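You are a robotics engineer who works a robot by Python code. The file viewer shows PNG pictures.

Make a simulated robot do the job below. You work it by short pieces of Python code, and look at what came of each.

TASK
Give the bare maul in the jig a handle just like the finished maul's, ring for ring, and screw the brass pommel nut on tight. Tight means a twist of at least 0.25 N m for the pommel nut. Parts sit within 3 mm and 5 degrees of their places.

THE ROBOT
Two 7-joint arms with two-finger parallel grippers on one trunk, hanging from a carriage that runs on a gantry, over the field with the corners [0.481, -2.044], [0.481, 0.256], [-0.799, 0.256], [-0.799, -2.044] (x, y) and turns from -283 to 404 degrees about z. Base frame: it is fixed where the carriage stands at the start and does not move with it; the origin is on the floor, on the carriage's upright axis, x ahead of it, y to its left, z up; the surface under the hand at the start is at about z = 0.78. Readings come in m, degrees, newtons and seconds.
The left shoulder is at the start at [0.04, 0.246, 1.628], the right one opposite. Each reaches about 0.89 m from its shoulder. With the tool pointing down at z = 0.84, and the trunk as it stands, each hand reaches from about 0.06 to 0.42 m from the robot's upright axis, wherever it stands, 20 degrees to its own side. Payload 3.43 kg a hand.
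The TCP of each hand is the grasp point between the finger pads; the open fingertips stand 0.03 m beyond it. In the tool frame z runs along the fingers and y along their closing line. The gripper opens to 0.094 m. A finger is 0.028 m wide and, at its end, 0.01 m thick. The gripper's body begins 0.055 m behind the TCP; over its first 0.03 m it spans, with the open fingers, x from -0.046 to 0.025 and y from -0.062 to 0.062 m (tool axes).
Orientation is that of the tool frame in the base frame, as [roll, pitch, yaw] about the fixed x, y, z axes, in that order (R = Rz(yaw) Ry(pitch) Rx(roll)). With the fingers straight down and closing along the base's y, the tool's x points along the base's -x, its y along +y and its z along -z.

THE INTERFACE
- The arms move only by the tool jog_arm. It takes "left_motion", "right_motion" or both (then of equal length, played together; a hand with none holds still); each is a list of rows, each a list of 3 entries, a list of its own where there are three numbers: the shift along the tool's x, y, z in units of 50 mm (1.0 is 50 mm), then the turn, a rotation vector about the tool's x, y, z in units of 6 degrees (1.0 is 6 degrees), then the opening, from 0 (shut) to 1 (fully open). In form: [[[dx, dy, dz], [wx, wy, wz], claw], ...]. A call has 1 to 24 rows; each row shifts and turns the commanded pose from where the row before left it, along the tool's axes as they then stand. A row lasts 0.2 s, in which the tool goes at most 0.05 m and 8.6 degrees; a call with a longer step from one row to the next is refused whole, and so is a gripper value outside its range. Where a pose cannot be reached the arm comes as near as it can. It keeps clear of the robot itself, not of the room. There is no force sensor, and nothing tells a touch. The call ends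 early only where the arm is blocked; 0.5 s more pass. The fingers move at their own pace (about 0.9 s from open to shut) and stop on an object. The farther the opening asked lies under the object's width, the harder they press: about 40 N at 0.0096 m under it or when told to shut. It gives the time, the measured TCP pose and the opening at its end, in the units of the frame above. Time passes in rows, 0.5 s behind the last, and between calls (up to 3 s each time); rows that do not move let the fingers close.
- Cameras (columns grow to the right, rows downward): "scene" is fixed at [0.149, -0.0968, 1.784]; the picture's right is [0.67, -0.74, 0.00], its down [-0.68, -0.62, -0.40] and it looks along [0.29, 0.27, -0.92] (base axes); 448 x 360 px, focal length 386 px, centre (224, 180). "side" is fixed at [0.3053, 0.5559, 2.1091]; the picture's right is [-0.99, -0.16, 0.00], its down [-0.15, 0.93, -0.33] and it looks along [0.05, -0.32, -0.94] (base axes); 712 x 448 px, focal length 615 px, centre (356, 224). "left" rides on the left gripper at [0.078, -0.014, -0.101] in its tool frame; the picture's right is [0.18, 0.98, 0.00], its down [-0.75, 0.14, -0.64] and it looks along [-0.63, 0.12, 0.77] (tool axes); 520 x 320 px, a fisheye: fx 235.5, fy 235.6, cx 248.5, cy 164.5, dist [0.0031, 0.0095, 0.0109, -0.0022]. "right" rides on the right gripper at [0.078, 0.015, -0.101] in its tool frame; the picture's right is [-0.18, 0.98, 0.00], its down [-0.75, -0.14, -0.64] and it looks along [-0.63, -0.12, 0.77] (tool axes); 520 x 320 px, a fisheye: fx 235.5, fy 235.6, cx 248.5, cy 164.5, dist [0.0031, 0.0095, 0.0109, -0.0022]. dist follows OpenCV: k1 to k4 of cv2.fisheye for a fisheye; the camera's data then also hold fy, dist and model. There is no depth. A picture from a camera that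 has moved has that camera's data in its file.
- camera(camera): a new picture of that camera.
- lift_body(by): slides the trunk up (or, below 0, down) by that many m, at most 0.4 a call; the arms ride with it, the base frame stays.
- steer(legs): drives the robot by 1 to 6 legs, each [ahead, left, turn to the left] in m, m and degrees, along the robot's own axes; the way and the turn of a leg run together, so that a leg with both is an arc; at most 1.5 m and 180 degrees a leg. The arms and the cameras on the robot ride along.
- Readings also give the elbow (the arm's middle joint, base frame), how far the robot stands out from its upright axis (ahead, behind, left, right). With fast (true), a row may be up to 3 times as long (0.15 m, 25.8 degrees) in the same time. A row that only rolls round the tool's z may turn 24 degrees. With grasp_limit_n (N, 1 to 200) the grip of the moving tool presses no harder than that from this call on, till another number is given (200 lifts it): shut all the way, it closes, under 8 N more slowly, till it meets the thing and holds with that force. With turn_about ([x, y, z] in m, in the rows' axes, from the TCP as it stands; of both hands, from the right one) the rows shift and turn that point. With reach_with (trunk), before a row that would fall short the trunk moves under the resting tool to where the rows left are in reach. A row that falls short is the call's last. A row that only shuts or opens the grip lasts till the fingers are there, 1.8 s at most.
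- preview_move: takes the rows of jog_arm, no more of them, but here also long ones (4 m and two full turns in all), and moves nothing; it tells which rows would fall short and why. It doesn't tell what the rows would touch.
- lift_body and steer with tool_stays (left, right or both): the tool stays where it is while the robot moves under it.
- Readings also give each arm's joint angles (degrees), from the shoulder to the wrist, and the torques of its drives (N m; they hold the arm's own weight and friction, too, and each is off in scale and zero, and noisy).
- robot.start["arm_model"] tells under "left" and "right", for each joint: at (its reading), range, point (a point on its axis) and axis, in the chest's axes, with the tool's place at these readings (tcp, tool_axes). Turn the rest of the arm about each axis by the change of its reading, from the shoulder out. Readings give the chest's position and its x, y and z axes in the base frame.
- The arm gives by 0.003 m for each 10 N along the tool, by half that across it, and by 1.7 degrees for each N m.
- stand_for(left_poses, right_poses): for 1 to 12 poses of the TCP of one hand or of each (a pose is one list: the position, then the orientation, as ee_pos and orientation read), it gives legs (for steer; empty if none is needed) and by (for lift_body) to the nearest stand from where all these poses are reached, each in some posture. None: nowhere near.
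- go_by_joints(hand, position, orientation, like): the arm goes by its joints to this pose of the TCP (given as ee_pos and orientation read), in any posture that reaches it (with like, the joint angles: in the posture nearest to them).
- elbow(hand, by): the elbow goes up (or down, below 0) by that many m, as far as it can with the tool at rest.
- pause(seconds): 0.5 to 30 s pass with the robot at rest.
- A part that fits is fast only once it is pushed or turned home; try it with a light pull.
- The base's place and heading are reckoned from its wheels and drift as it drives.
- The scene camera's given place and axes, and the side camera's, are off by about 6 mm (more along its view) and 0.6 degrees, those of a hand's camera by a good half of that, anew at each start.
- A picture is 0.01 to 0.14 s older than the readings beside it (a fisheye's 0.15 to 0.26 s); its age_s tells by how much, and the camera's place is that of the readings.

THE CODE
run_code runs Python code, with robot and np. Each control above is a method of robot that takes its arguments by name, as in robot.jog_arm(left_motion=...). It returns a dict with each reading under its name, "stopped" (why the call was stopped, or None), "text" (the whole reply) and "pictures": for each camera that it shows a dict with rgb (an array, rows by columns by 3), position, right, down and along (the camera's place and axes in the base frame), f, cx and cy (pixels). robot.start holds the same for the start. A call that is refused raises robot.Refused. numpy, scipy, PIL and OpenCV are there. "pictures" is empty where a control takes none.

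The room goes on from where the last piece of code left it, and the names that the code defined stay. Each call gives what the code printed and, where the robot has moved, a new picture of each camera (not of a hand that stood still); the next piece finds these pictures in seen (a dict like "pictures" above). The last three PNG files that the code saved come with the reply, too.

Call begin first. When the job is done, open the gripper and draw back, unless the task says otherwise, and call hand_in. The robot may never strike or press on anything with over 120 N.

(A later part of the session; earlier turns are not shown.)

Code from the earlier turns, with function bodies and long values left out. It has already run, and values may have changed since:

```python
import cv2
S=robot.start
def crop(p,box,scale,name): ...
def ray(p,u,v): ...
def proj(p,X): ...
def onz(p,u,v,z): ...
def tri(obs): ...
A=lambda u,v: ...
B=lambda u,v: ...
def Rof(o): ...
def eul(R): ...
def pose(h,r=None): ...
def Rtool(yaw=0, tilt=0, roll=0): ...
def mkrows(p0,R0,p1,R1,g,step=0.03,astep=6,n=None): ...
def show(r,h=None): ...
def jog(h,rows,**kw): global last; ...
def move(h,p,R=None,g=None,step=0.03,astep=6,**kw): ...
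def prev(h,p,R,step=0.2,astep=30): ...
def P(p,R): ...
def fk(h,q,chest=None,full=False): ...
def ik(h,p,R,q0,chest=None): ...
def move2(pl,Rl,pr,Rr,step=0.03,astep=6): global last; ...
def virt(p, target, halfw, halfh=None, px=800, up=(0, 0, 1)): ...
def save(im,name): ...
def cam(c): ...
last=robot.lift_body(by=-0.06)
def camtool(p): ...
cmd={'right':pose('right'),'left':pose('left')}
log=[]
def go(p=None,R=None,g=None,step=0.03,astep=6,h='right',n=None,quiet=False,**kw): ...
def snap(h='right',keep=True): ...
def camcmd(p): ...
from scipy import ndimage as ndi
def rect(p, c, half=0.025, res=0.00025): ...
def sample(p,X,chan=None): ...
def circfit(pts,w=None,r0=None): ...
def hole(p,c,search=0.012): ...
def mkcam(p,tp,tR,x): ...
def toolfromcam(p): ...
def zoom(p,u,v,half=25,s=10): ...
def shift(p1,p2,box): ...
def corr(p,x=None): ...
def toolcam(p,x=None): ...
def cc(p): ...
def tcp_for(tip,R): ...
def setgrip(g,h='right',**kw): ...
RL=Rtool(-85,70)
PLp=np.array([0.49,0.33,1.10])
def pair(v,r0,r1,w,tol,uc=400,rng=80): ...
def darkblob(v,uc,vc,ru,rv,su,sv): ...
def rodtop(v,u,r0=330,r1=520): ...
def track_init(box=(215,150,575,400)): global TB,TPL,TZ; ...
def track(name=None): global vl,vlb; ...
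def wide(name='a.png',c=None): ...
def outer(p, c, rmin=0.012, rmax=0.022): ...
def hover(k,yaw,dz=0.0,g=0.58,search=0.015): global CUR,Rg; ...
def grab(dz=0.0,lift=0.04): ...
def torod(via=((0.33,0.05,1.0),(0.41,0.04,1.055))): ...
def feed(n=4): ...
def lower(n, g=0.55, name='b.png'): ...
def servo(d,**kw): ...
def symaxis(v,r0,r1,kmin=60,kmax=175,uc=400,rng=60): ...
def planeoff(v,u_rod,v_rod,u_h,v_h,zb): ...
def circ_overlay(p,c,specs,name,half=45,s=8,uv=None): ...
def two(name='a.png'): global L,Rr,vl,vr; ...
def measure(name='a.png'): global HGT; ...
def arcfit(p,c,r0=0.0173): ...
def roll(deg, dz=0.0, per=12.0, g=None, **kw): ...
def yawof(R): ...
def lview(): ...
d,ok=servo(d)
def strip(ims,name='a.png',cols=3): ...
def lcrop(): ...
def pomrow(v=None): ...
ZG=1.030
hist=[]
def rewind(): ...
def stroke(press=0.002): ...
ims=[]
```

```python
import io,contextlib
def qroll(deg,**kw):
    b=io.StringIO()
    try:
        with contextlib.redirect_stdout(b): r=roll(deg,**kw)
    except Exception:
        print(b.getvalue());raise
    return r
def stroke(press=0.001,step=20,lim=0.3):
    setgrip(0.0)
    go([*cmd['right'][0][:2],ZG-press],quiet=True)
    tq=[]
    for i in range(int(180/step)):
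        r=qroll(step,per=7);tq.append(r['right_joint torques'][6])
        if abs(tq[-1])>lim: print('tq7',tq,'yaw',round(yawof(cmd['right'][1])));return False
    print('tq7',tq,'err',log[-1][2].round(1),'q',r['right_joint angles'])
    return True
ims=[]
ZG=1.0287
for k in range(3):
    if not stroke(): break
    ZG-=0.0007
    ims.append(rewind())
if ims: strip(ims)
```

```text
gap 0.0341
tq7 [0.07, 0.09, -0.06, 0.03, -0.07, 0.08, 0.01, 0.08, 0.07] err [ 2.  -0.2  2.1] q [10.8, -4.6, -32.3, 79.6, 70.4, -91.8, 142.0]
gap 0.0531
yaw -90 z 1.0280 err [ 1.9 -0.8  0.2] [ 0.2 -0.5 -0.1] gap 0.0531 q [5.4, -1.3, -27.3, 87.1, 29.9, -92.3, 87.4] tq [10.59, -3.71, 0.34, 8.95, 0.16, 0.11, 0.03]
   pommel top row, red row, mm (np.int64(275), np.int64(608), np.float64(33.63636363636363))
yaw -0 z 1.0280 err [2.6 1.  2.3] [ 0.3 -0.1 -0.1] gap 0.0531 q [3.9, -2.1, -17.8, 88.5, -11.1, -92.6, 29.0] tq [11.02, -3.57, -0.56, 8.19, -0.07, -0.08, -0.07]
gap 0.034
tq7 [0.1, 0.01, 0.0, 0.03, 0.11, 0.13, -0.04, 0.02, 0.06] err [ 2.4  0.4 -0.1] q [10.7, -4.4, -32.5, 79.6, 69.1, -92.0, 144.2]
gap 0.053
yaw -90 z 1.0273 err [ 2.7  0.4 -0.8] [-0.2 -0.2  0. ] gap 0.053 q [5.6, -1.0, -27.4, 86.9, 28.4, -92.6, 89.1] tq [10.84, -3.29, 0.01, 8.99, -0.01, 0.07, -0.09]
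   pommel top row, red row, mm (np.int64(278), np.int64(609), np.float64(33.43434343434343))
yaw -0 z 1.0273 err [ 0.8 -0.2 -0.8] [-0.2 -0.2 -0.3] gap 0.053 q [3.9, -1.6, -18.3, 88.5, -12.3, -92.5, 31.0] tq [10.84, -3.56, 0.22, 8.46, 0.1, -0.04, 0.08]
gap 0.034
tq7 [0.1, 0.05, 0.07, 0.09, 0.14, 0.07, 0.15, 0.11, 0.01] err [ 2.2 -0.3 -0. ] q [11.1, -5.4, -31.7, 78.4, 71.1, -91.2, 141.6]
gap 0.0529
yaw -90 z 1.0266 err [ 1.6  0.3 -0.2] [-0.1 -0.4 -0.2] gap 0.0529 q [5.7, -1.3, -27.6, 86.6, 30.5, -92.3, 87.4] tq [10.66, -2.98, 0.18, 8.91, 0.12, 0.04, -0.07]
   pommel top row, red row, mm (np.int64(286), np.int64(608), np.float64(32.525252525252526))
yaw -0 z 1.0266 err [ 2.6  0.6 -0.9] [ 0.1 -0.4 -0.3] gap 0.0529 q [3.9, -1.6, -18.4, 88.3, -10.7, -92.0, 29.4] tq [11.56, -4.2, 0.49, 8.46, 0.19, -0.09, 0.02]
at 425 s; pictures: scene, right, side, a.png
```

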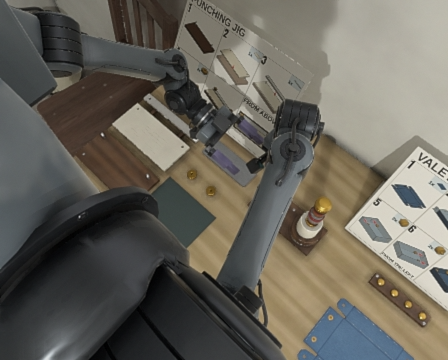

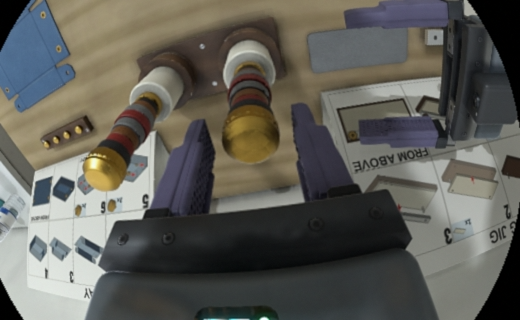

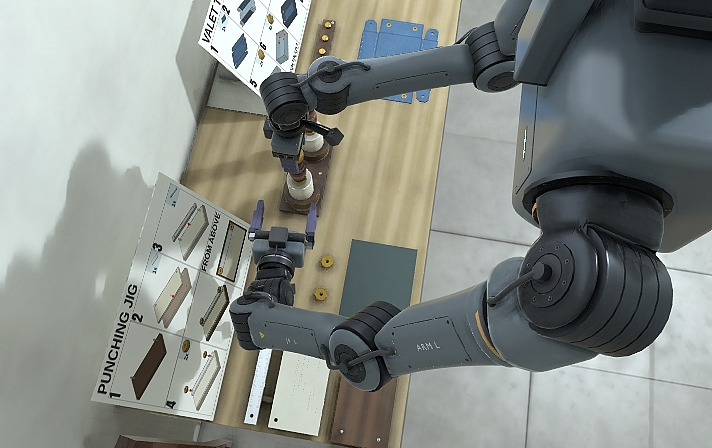

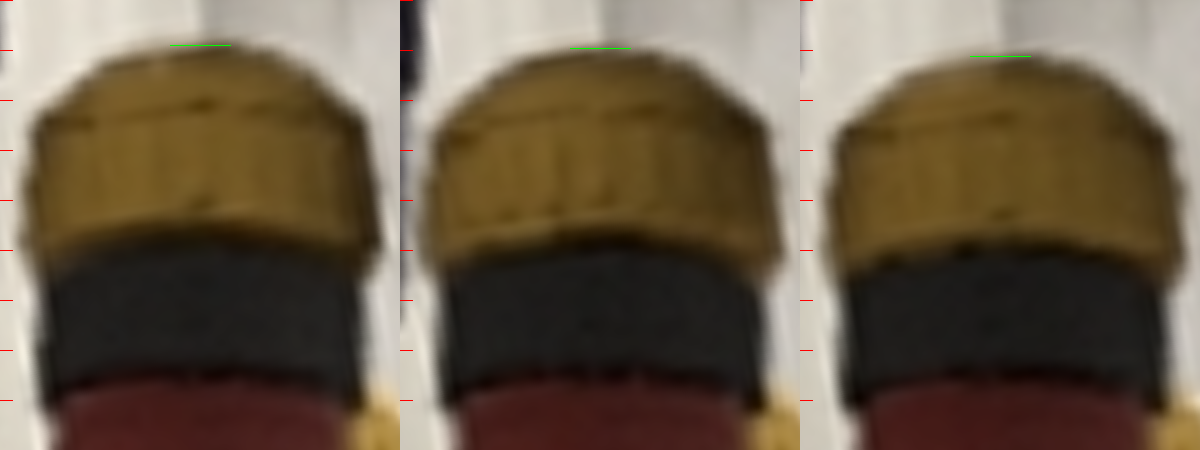

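```python
ims=[]
for k in range(2):
    if not stroke(step=10): break
    ZG-=0.0006
    ims.append(rewind())
ims.append(lcrop());strip(ims)
print(last['right_joint torques'],log[-1][2].round(1),log[-1][3].round(1))
```

```text
gap 0.0339
tq7 [0.16, 0.13, 0.1, 0.1, 0.05, 0.03, 0.1, 0.03, 0.03, 0.03, 0.03, 0.03, 0.02, 0.13, 0.0, 0.11, 0.04, 0.0] err [ 2.6 -0.4 -0.1] q [10.5, -5.1, -31.6, 79.0, 69.4, -91.0, 143.2]
gap 0.0526
yaw -90 z 1.0260 err [ 1.1 -1.1  1.3] [-0.  -0.4 -0.3] gap 0.0526 q [5.3, -1.2, -27.2, 87.0, 29.0, -92.2, 88.4] tq [11.79, -3.57, 0.61, 8.7, 0.17, 0.06, 0.05]
   pommel top row, red row, mm (np.int64(289), np.int64(608), np.float64(32.22222222222222))
yaw -0 z 1.0260 err [ 0.9 -1.4  1. ] [ 0.1 -0.5 -0.4] gap 0.0526 q [3.7, -1.7, -18.0, 88.4, -12.0, -92.0, 30.4] tq [12.01, -3.74, -0.02, 8.22, 0.12, -0.11, 0.05]
gap 0.0339
tq7 [0.15, 0.2, 0.11, 0.06, 0.12, 0.08, 0.17, 0.08, 0.07, 0.14, 0.18, 0.1, 0.23, 0.17, 0.05, 0.31] yaw -160
[12.06, -4.69, 0.1, 8.53, 0.38, 0.02, 0.31] [1.1 0.2 0.6] [ 0.1 -0.6 -0. ]
at 459 s; pictures: scene, right, side, a.png
```

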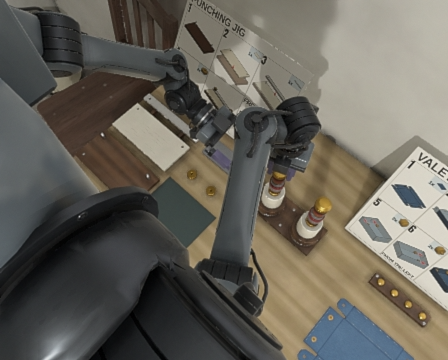

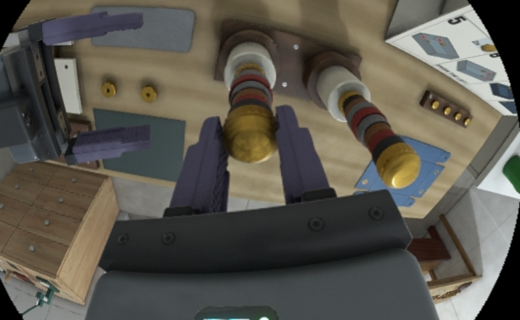

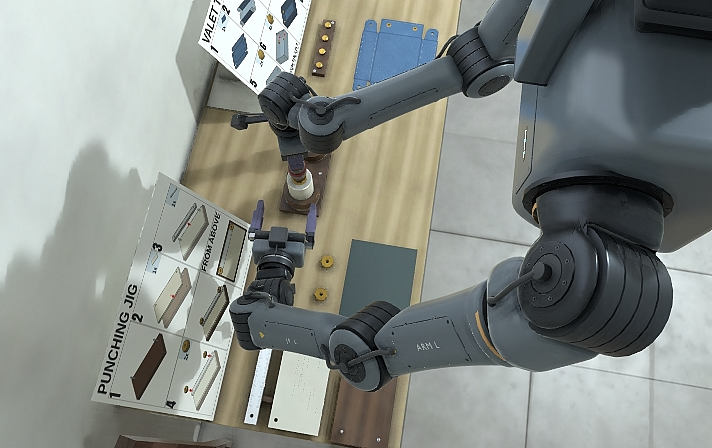

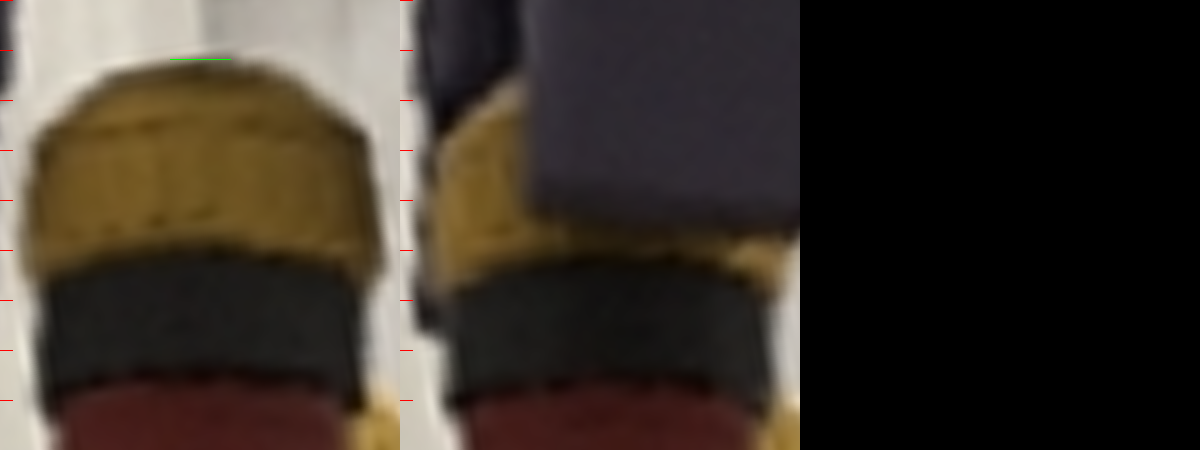

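```python
def tighten(maxdeg,step=5,lim=0.55):
    out=[]
    for i in range(int(maxdeg/step)):
        r=qroll(step,per=5);t=r['right_joint torques']
        out.append((round(yawof(cmd['right'][1])),t[6],t[4],round(log[-1][3][2],1)))
        if t[6]>lim: break
    print('yaw, tq7, tq5, lag deg:',out);return t[6]>lim
done=tighten(20)
if not done:
    ZG-=0.0005
    strip([rewind()])
```

```text
yaw, tq7, tq5, lag deg: [(-165, 0.23, 0.33, np.float64(0.1)), (-170, 0.3, 0.32, np.float64(0.3)), (-175, 0.31, 0.46, np.float64(0.0)), (180, 0.31, 0.42, np.float64(0.3))]
gap 0.0528
yaw -90 z 1.0255 err [ 1.1 -0.1  0.7] [-0.1 -0.4 -0.3] gap 0.0528 q [5.6, -1.4, -27.3, 86.5, 30.0, -92.1, 87.7] tq [12.45, -3.79, -0.77, 8.44, 0.19, -0.05, 0.07]
   pommel top row, red row, mm (np.int64(293), np.int64(612), np.float64(32.22222222222222))
yaw -0 z 1.0255 err [ 1.6 -1.2  0.6] [ 0.1 -0.5 -0.4] gap 0.0528 q [3.7, -1.6, -18.3, 88.4, -11.1, -92.0, 29.8] tq [11.7, -3.78, -0.7, 8.74, 0.09, -0.07, -0.05]
at 466 s; pictures: scene, right, side, a.png
```

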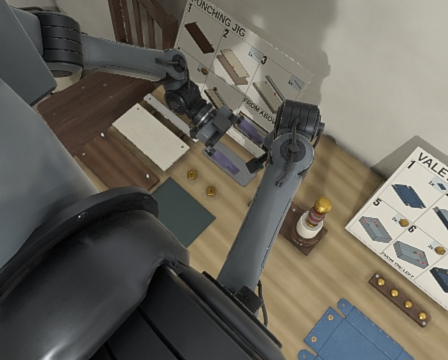

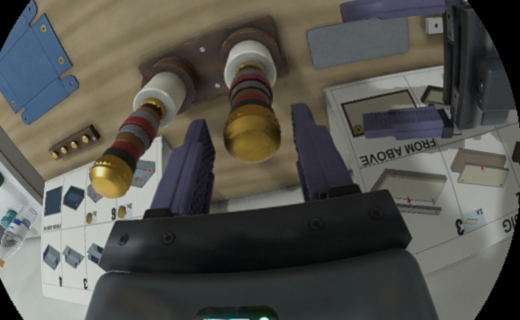

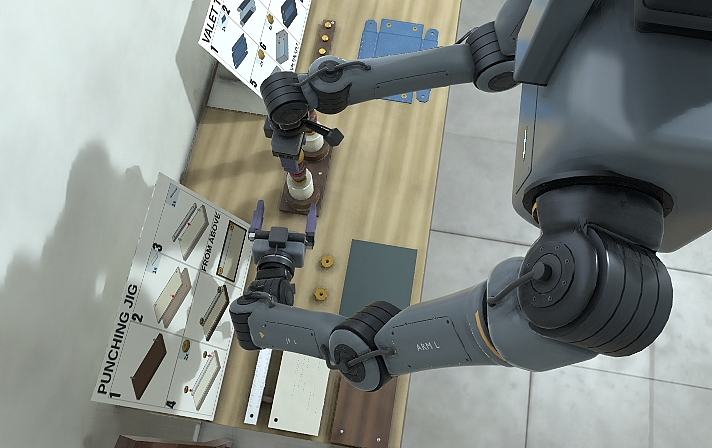

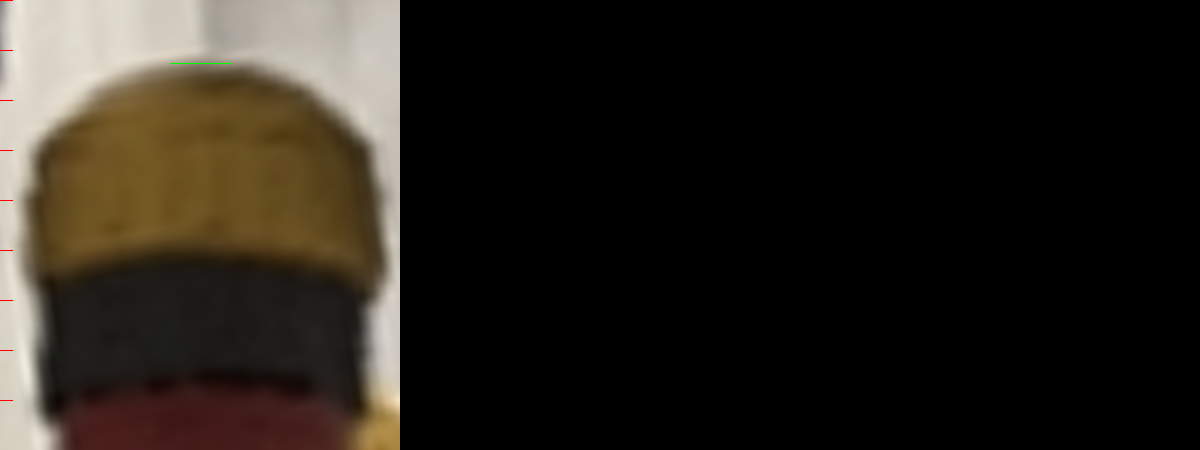

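```python
setgrip(0.0)
go([*cmd['right'][0][:2],ZG-0.0005],quiet=True)
print(last['right_joint torques'])
w0=snap(keep=False)
done=tighten(120,step=5,lim=0.56)
print(done,last['right_finger_gap'])
w1=snap(keep=False)
save(np.hstack([zoom(w0,250,115,60,5),zoom(w1,250,115,60,5)]),'a.png')
```

```text
gap 0.0339
[10.76, -1.74, -0.16, 7.54, 0.1, 0.29, 0.19]
yaw, tq7, tq5, lag deg: [(-5, 0.3, 0.51, np.float64(0.1)), (-10, 0.17, 0.48, np.float64(0.3)), (-15, 0.28, 0.57, np.float64(0.1)), (-20, 0.4, 0.55, np.float64(0.4)), (-25, 0.18, 0.59, np.float64(0.4)), (-30, 0.36, 0.53, np.float64(0.4)), (-35, 0.18, 0.52, np.float64(0.1)), (-40, 0.35, 0.49, np.float64(0.1)), (-45, 0.39, 0.65, np.float64(0.3)), (-50, 0.58, 0.74, np.float64(0.4))]
True 0.0341
at 473 s; pictures: scene, right, side, a.png
```

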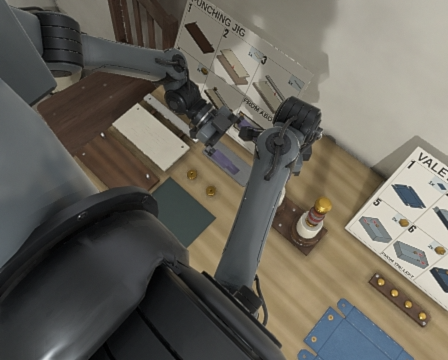

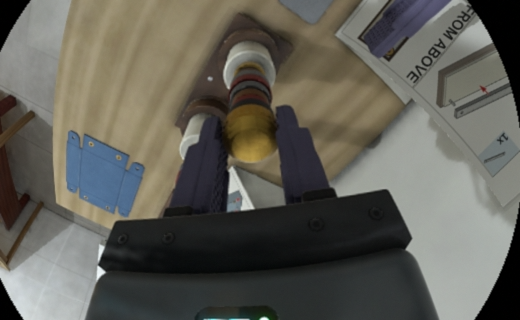

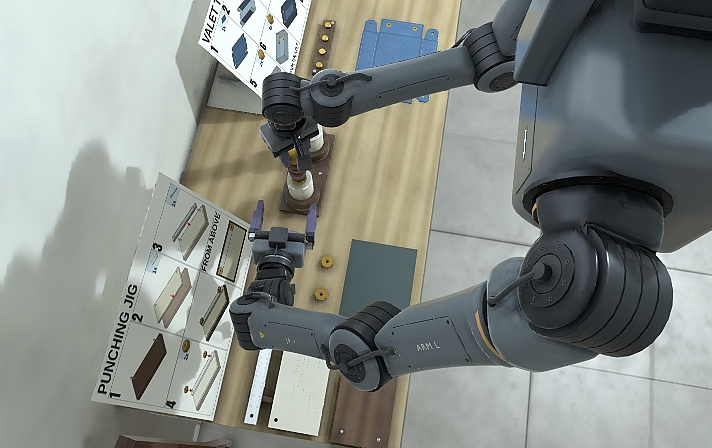

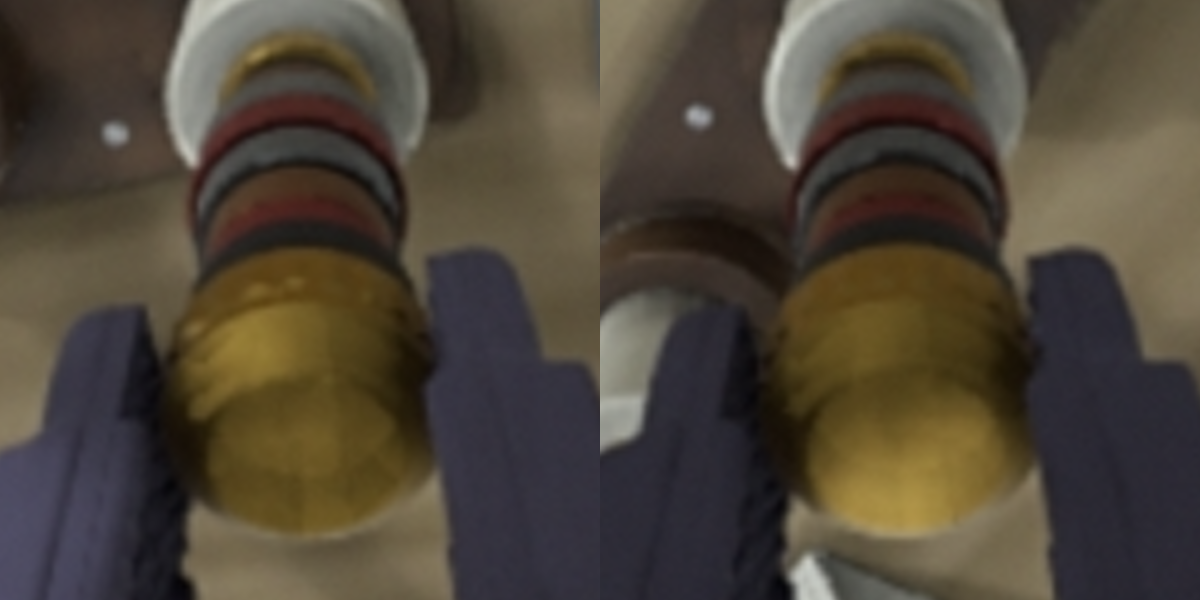

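```python
out=[]
for i in range(8):
    r=qroll(3,per=3);t=r['right_joint torques']
    out.append((round(yawof(cmd['right'][1])),t[6],t[4],float(round(log[-1][3][2],1)),r['right_finger_gap']))
    if len(out)>=3 and np.mean([o[1] for o in out[-3:]])>0.55 or t[6]>0.8: break
print(out)
```

```text
[(-53, 0.36, 0.57, 0.6, 0.0341), (-56, 0.44, 0.52, 0.5, 0.0341), (-59, 0.4, 0.59, 0.6, 0.0341), (-62, 0.38, 0.45, 0.2, 0.0341), (-65, 0.41, 0.58, 0.6, 0.0341), (-68, 0.57, 0.74, 0.5, 0.0341), (-71, 0.46, 0.6, 0.3, 0.0341), (-74, 0.37, 0.44, 0.5, 0.0341)]
at 477 s; pictures: scene, right, side
```

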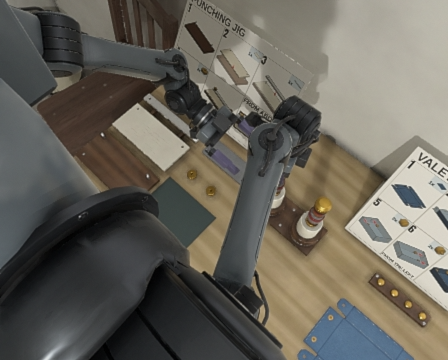

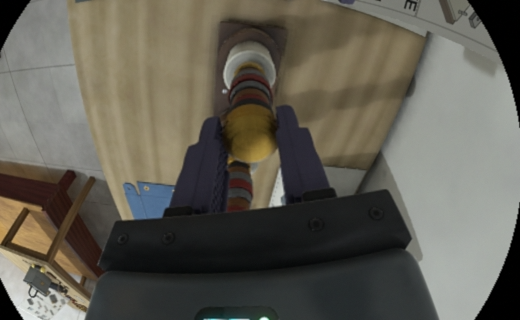

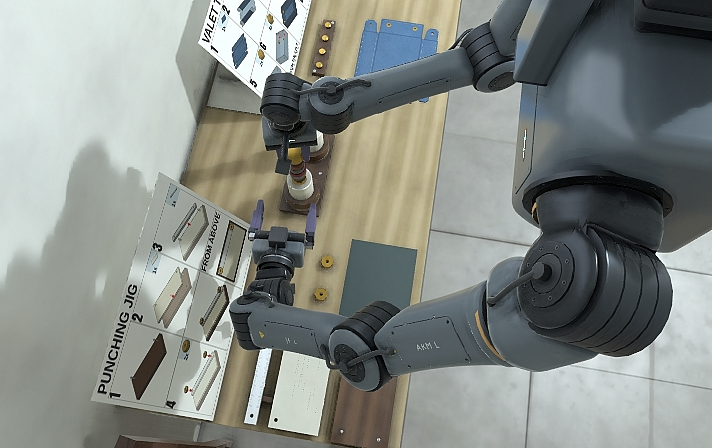

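```python
out=[];ims=[lcrop()]
for i in range(10):
    r=qroll(3,per=3);t=r['right_joint torques']
    out.append((round(yawof(cmd['right'][1])),t[6],t[4],float(round(log[-1][3][2],1))))
    if i in (1,3,5,7): ims.append(lcrop())
    if len(out)>=3 and np.mean([o[1] for o in out[-3:]])>0.58 or t[6]>0.8: break
ims.append(lcrop())
print(out,np.mean([o[1] for o in out[-5:]]))
strip(ims)
```

```text
[(-77, 0.38, 0.69, 0.7), (-80, 0.56, 0.64, 0.8), (-83, 0.65, 0.82, 0.6), (-86, 0.55, 0.69, 0.7)] 0.535
at 479 s; pictures: scene, right, side, a.png
```

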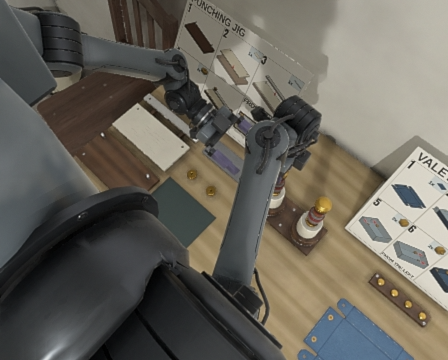

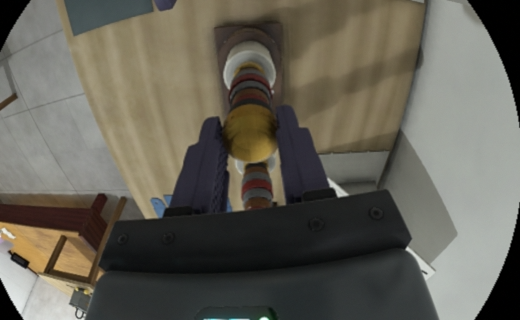

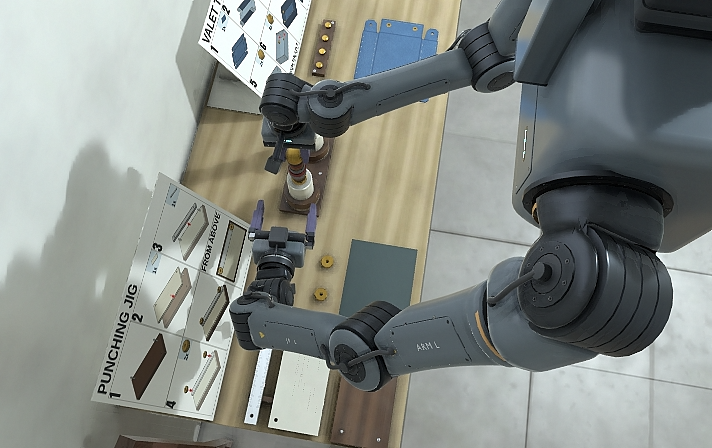

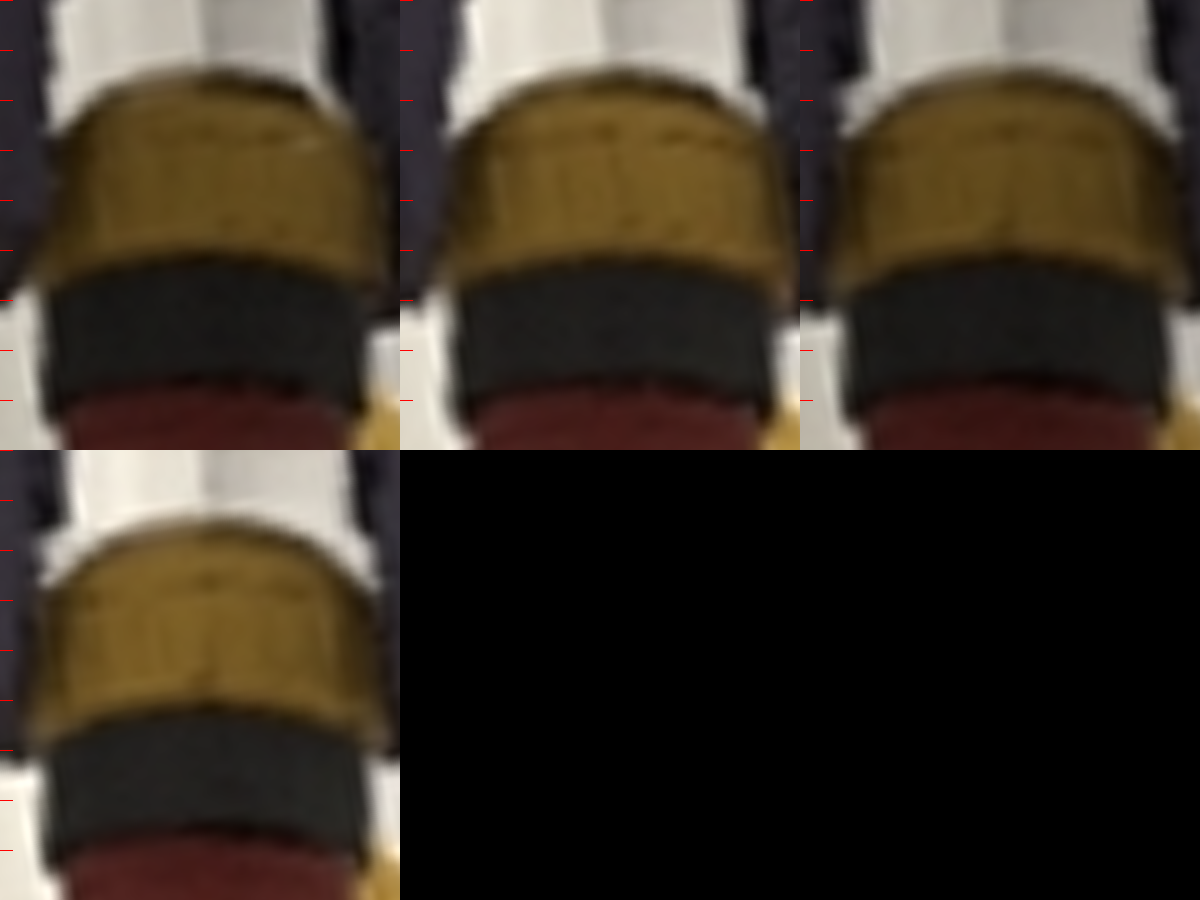

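```python
setgrip(0.7)
go([*cmd['right'][0][:2],1.065],step=0.015,quiet=True)
qroll(-86,per=12)
go(PLp,RL,h='left',step=0.03,quiet=True)
go([0.44,0.02,1.07],Rtool(0,25),g=1.0,step=0.02,quiet=True)
go([0.41,-0.005,1.0],Rtool(0,48),step=0.02,quiet=True)
go([0.43,-0.018,0.985],Rtool(0,48),step=0.015)
robot.pause(seconds=0.6)
F=snap(keep=False)
go([0.43,0.045,0.995],Rtool(0,48),step=0.015,quiet=True);robot.pause(seconds=0.6);F1=snap(keep=False)
go([0.43,-0.073,0.995],Rtool(0,48),step=0.015,quiet=True);robot.pause(seconds=0.6);F2=snap(keep=False)
a=virt(F1,[0.502,0.054,0.95],0.04,0.085,480);b=virt(F2,[0.500,-0.064,0.95],0.04,0.085,480)
save(np.hstack([a['rgb'],b['rgb']]),'a.png')
save(virt(F,[0.5,-0.005,0.93],0.11,0.11,900)['rgb'],'b.png')
```

```text
gap 0.0664
cmd [ 0.43  -0.018  0.985] err mm [ 0.9  0.9 -1.2] deg [-0.2 -0.3 -0.4] gap 0.094 q [13.9, 38.1, -89.4, 96.1, 52.0, -44.8, 47.8]
at 494 s; pictures: scene, right, left, side, a.png, b.png
```

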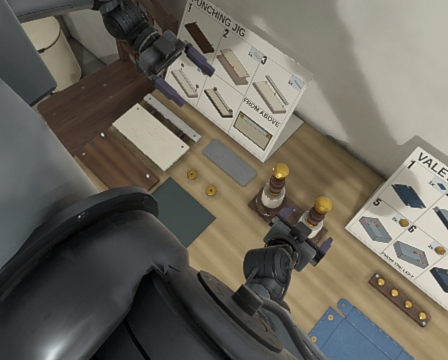

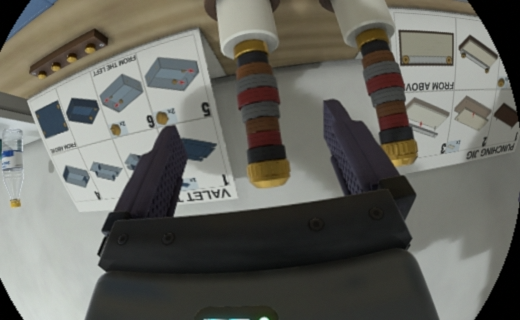

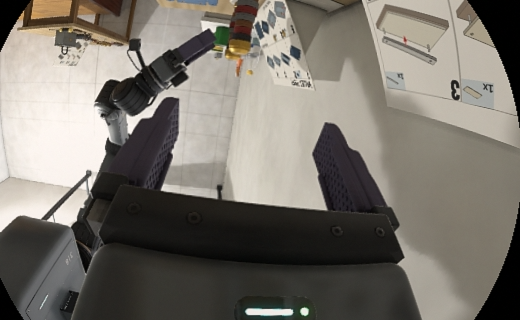

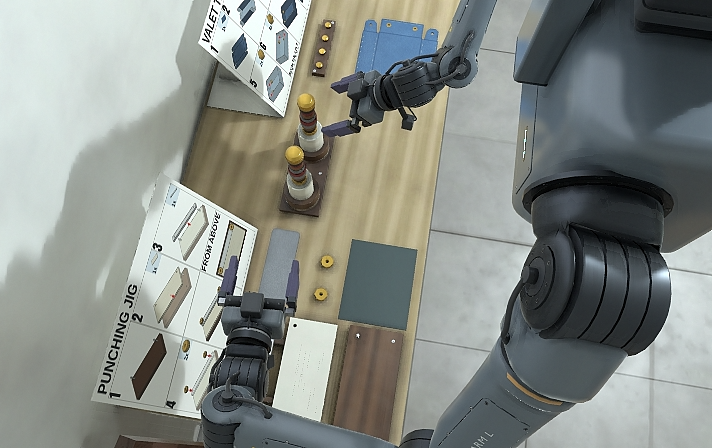

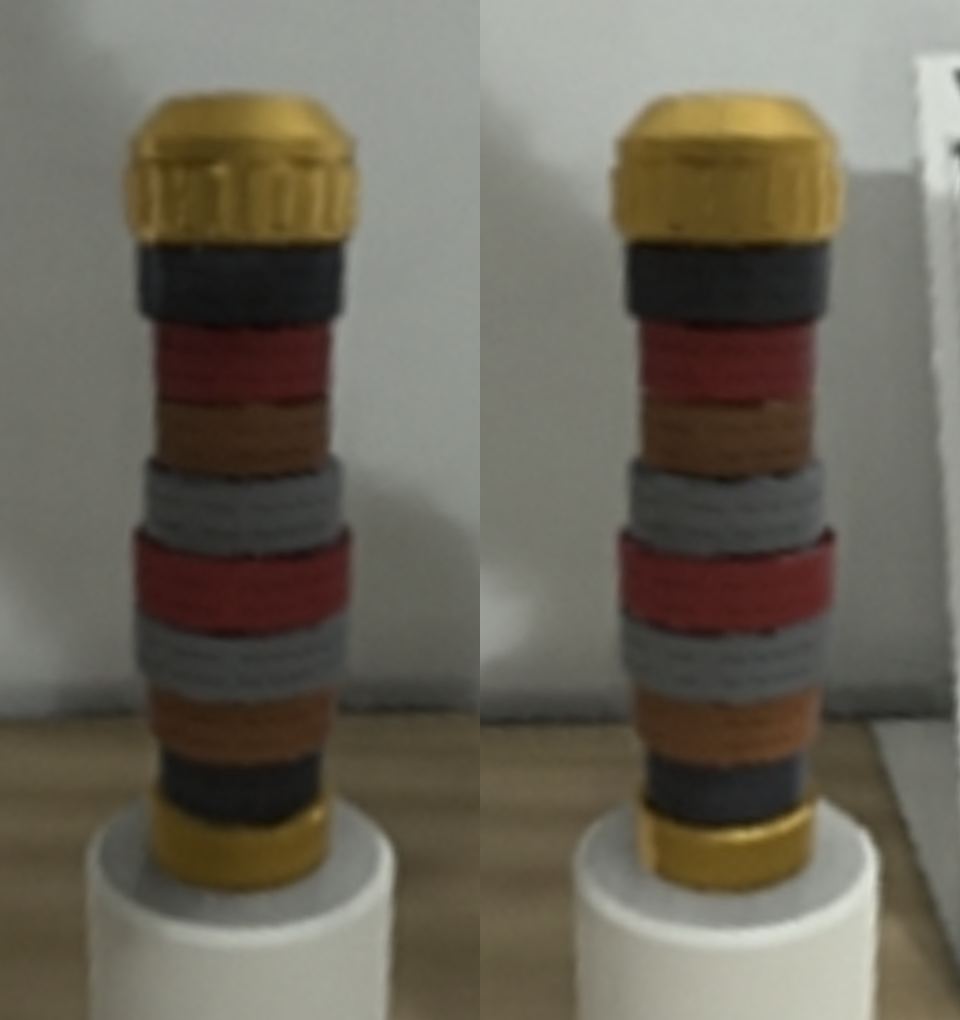

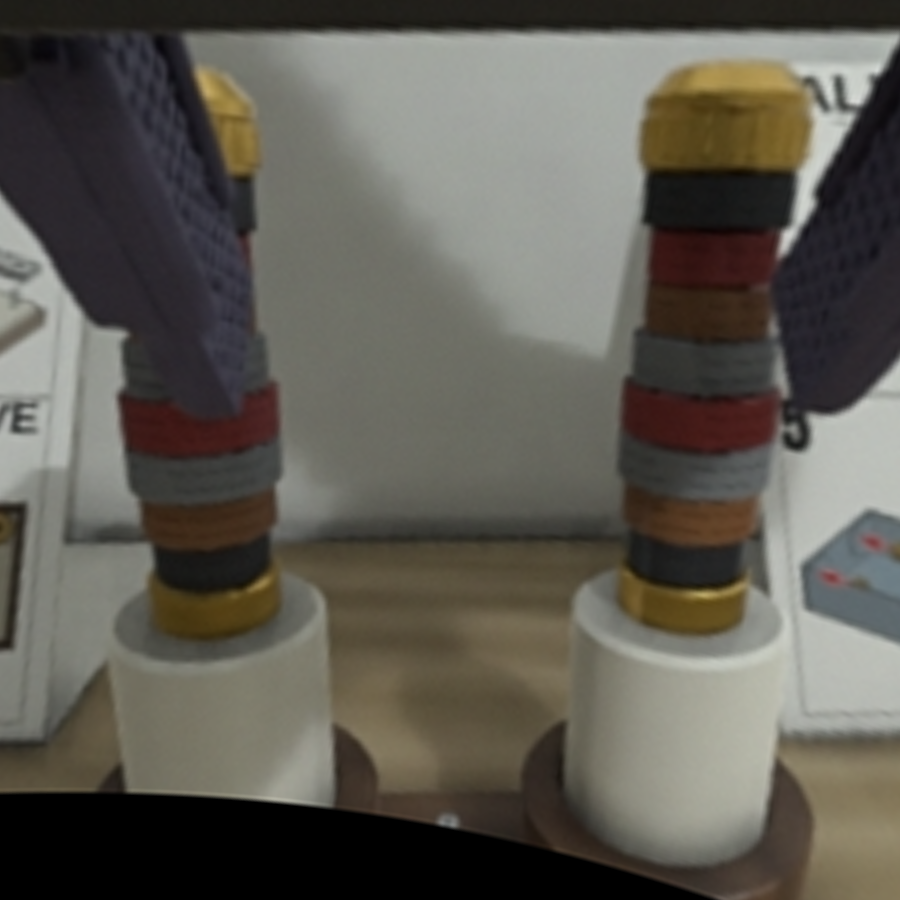

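```python
go([0.38,-0.12,1.08],Rtool(0,40),step=0.025)
robot.pause(seconds=2)
E=cam('side');E2=cam('scene')
box=(180,0,470,448)
save(cv2.resize(np.hstack([S['pictures']['side']['rgb'][:,180:470],E['rgb'][:,180:470]]),None,fx=2,fy=2,interpolation=cv2.INTER_CUBIC),'a.png')
show(last)
```

```text
cmd [ 0.38 -0.12  1.08] err mm [ 2.2  4.3 -0.7] deg [ 0.2 -0.4 -0.4] gap 0.094 q [13.8, 65.9, -88.3, 124.9, 42.0, -50.8, 54.8]
left [0.4919, 0.3292, 1.0997] [-179.6, 70.1, 95.6] gap 0.0938 q [13.0, 36.7, -23.6, 75.6, -70.7, 21.5, 0.0] tq [14.41, 6.7, 7.5, 5.4, 0.07, 1.06, 0.35]
right [0.3822, -0.1157, 1.0793] [179.7, 40.4, 179.4] gap 0.094 q [13.8, 65.9, -88.3, 124.9, 42.0, -50.8, 54.8] tq [5.26, 9.21, 3.06, 6.48, 1.04, 0.49, -0.11]
at 497 s; pictures: scene, right, side, a.png
```

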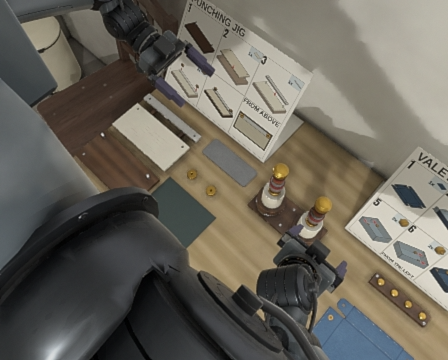

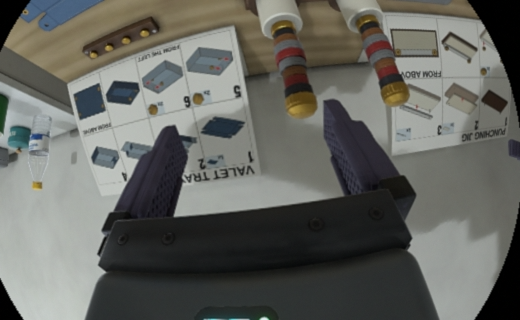

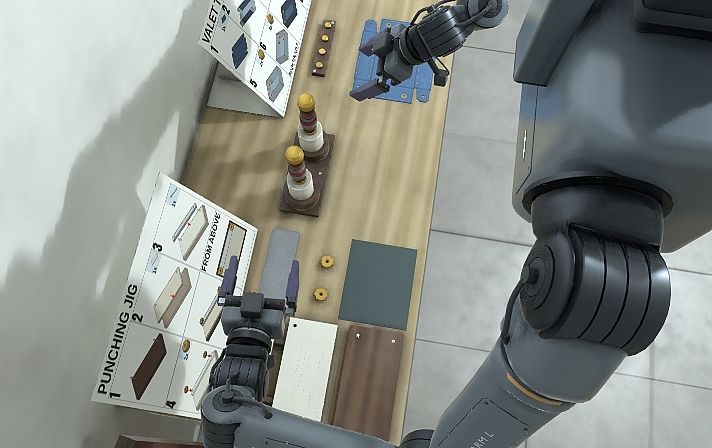

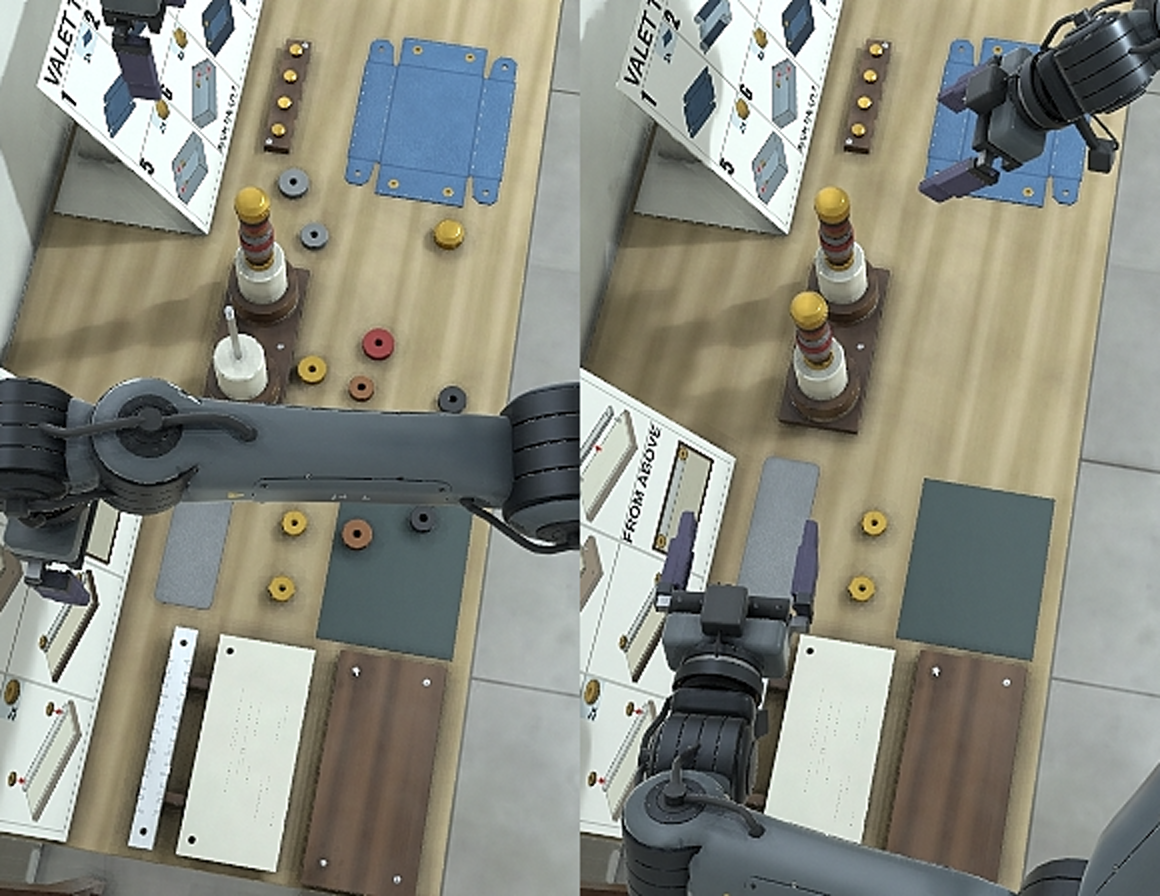

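Request:
hand_in()

```text
Handed in.
```

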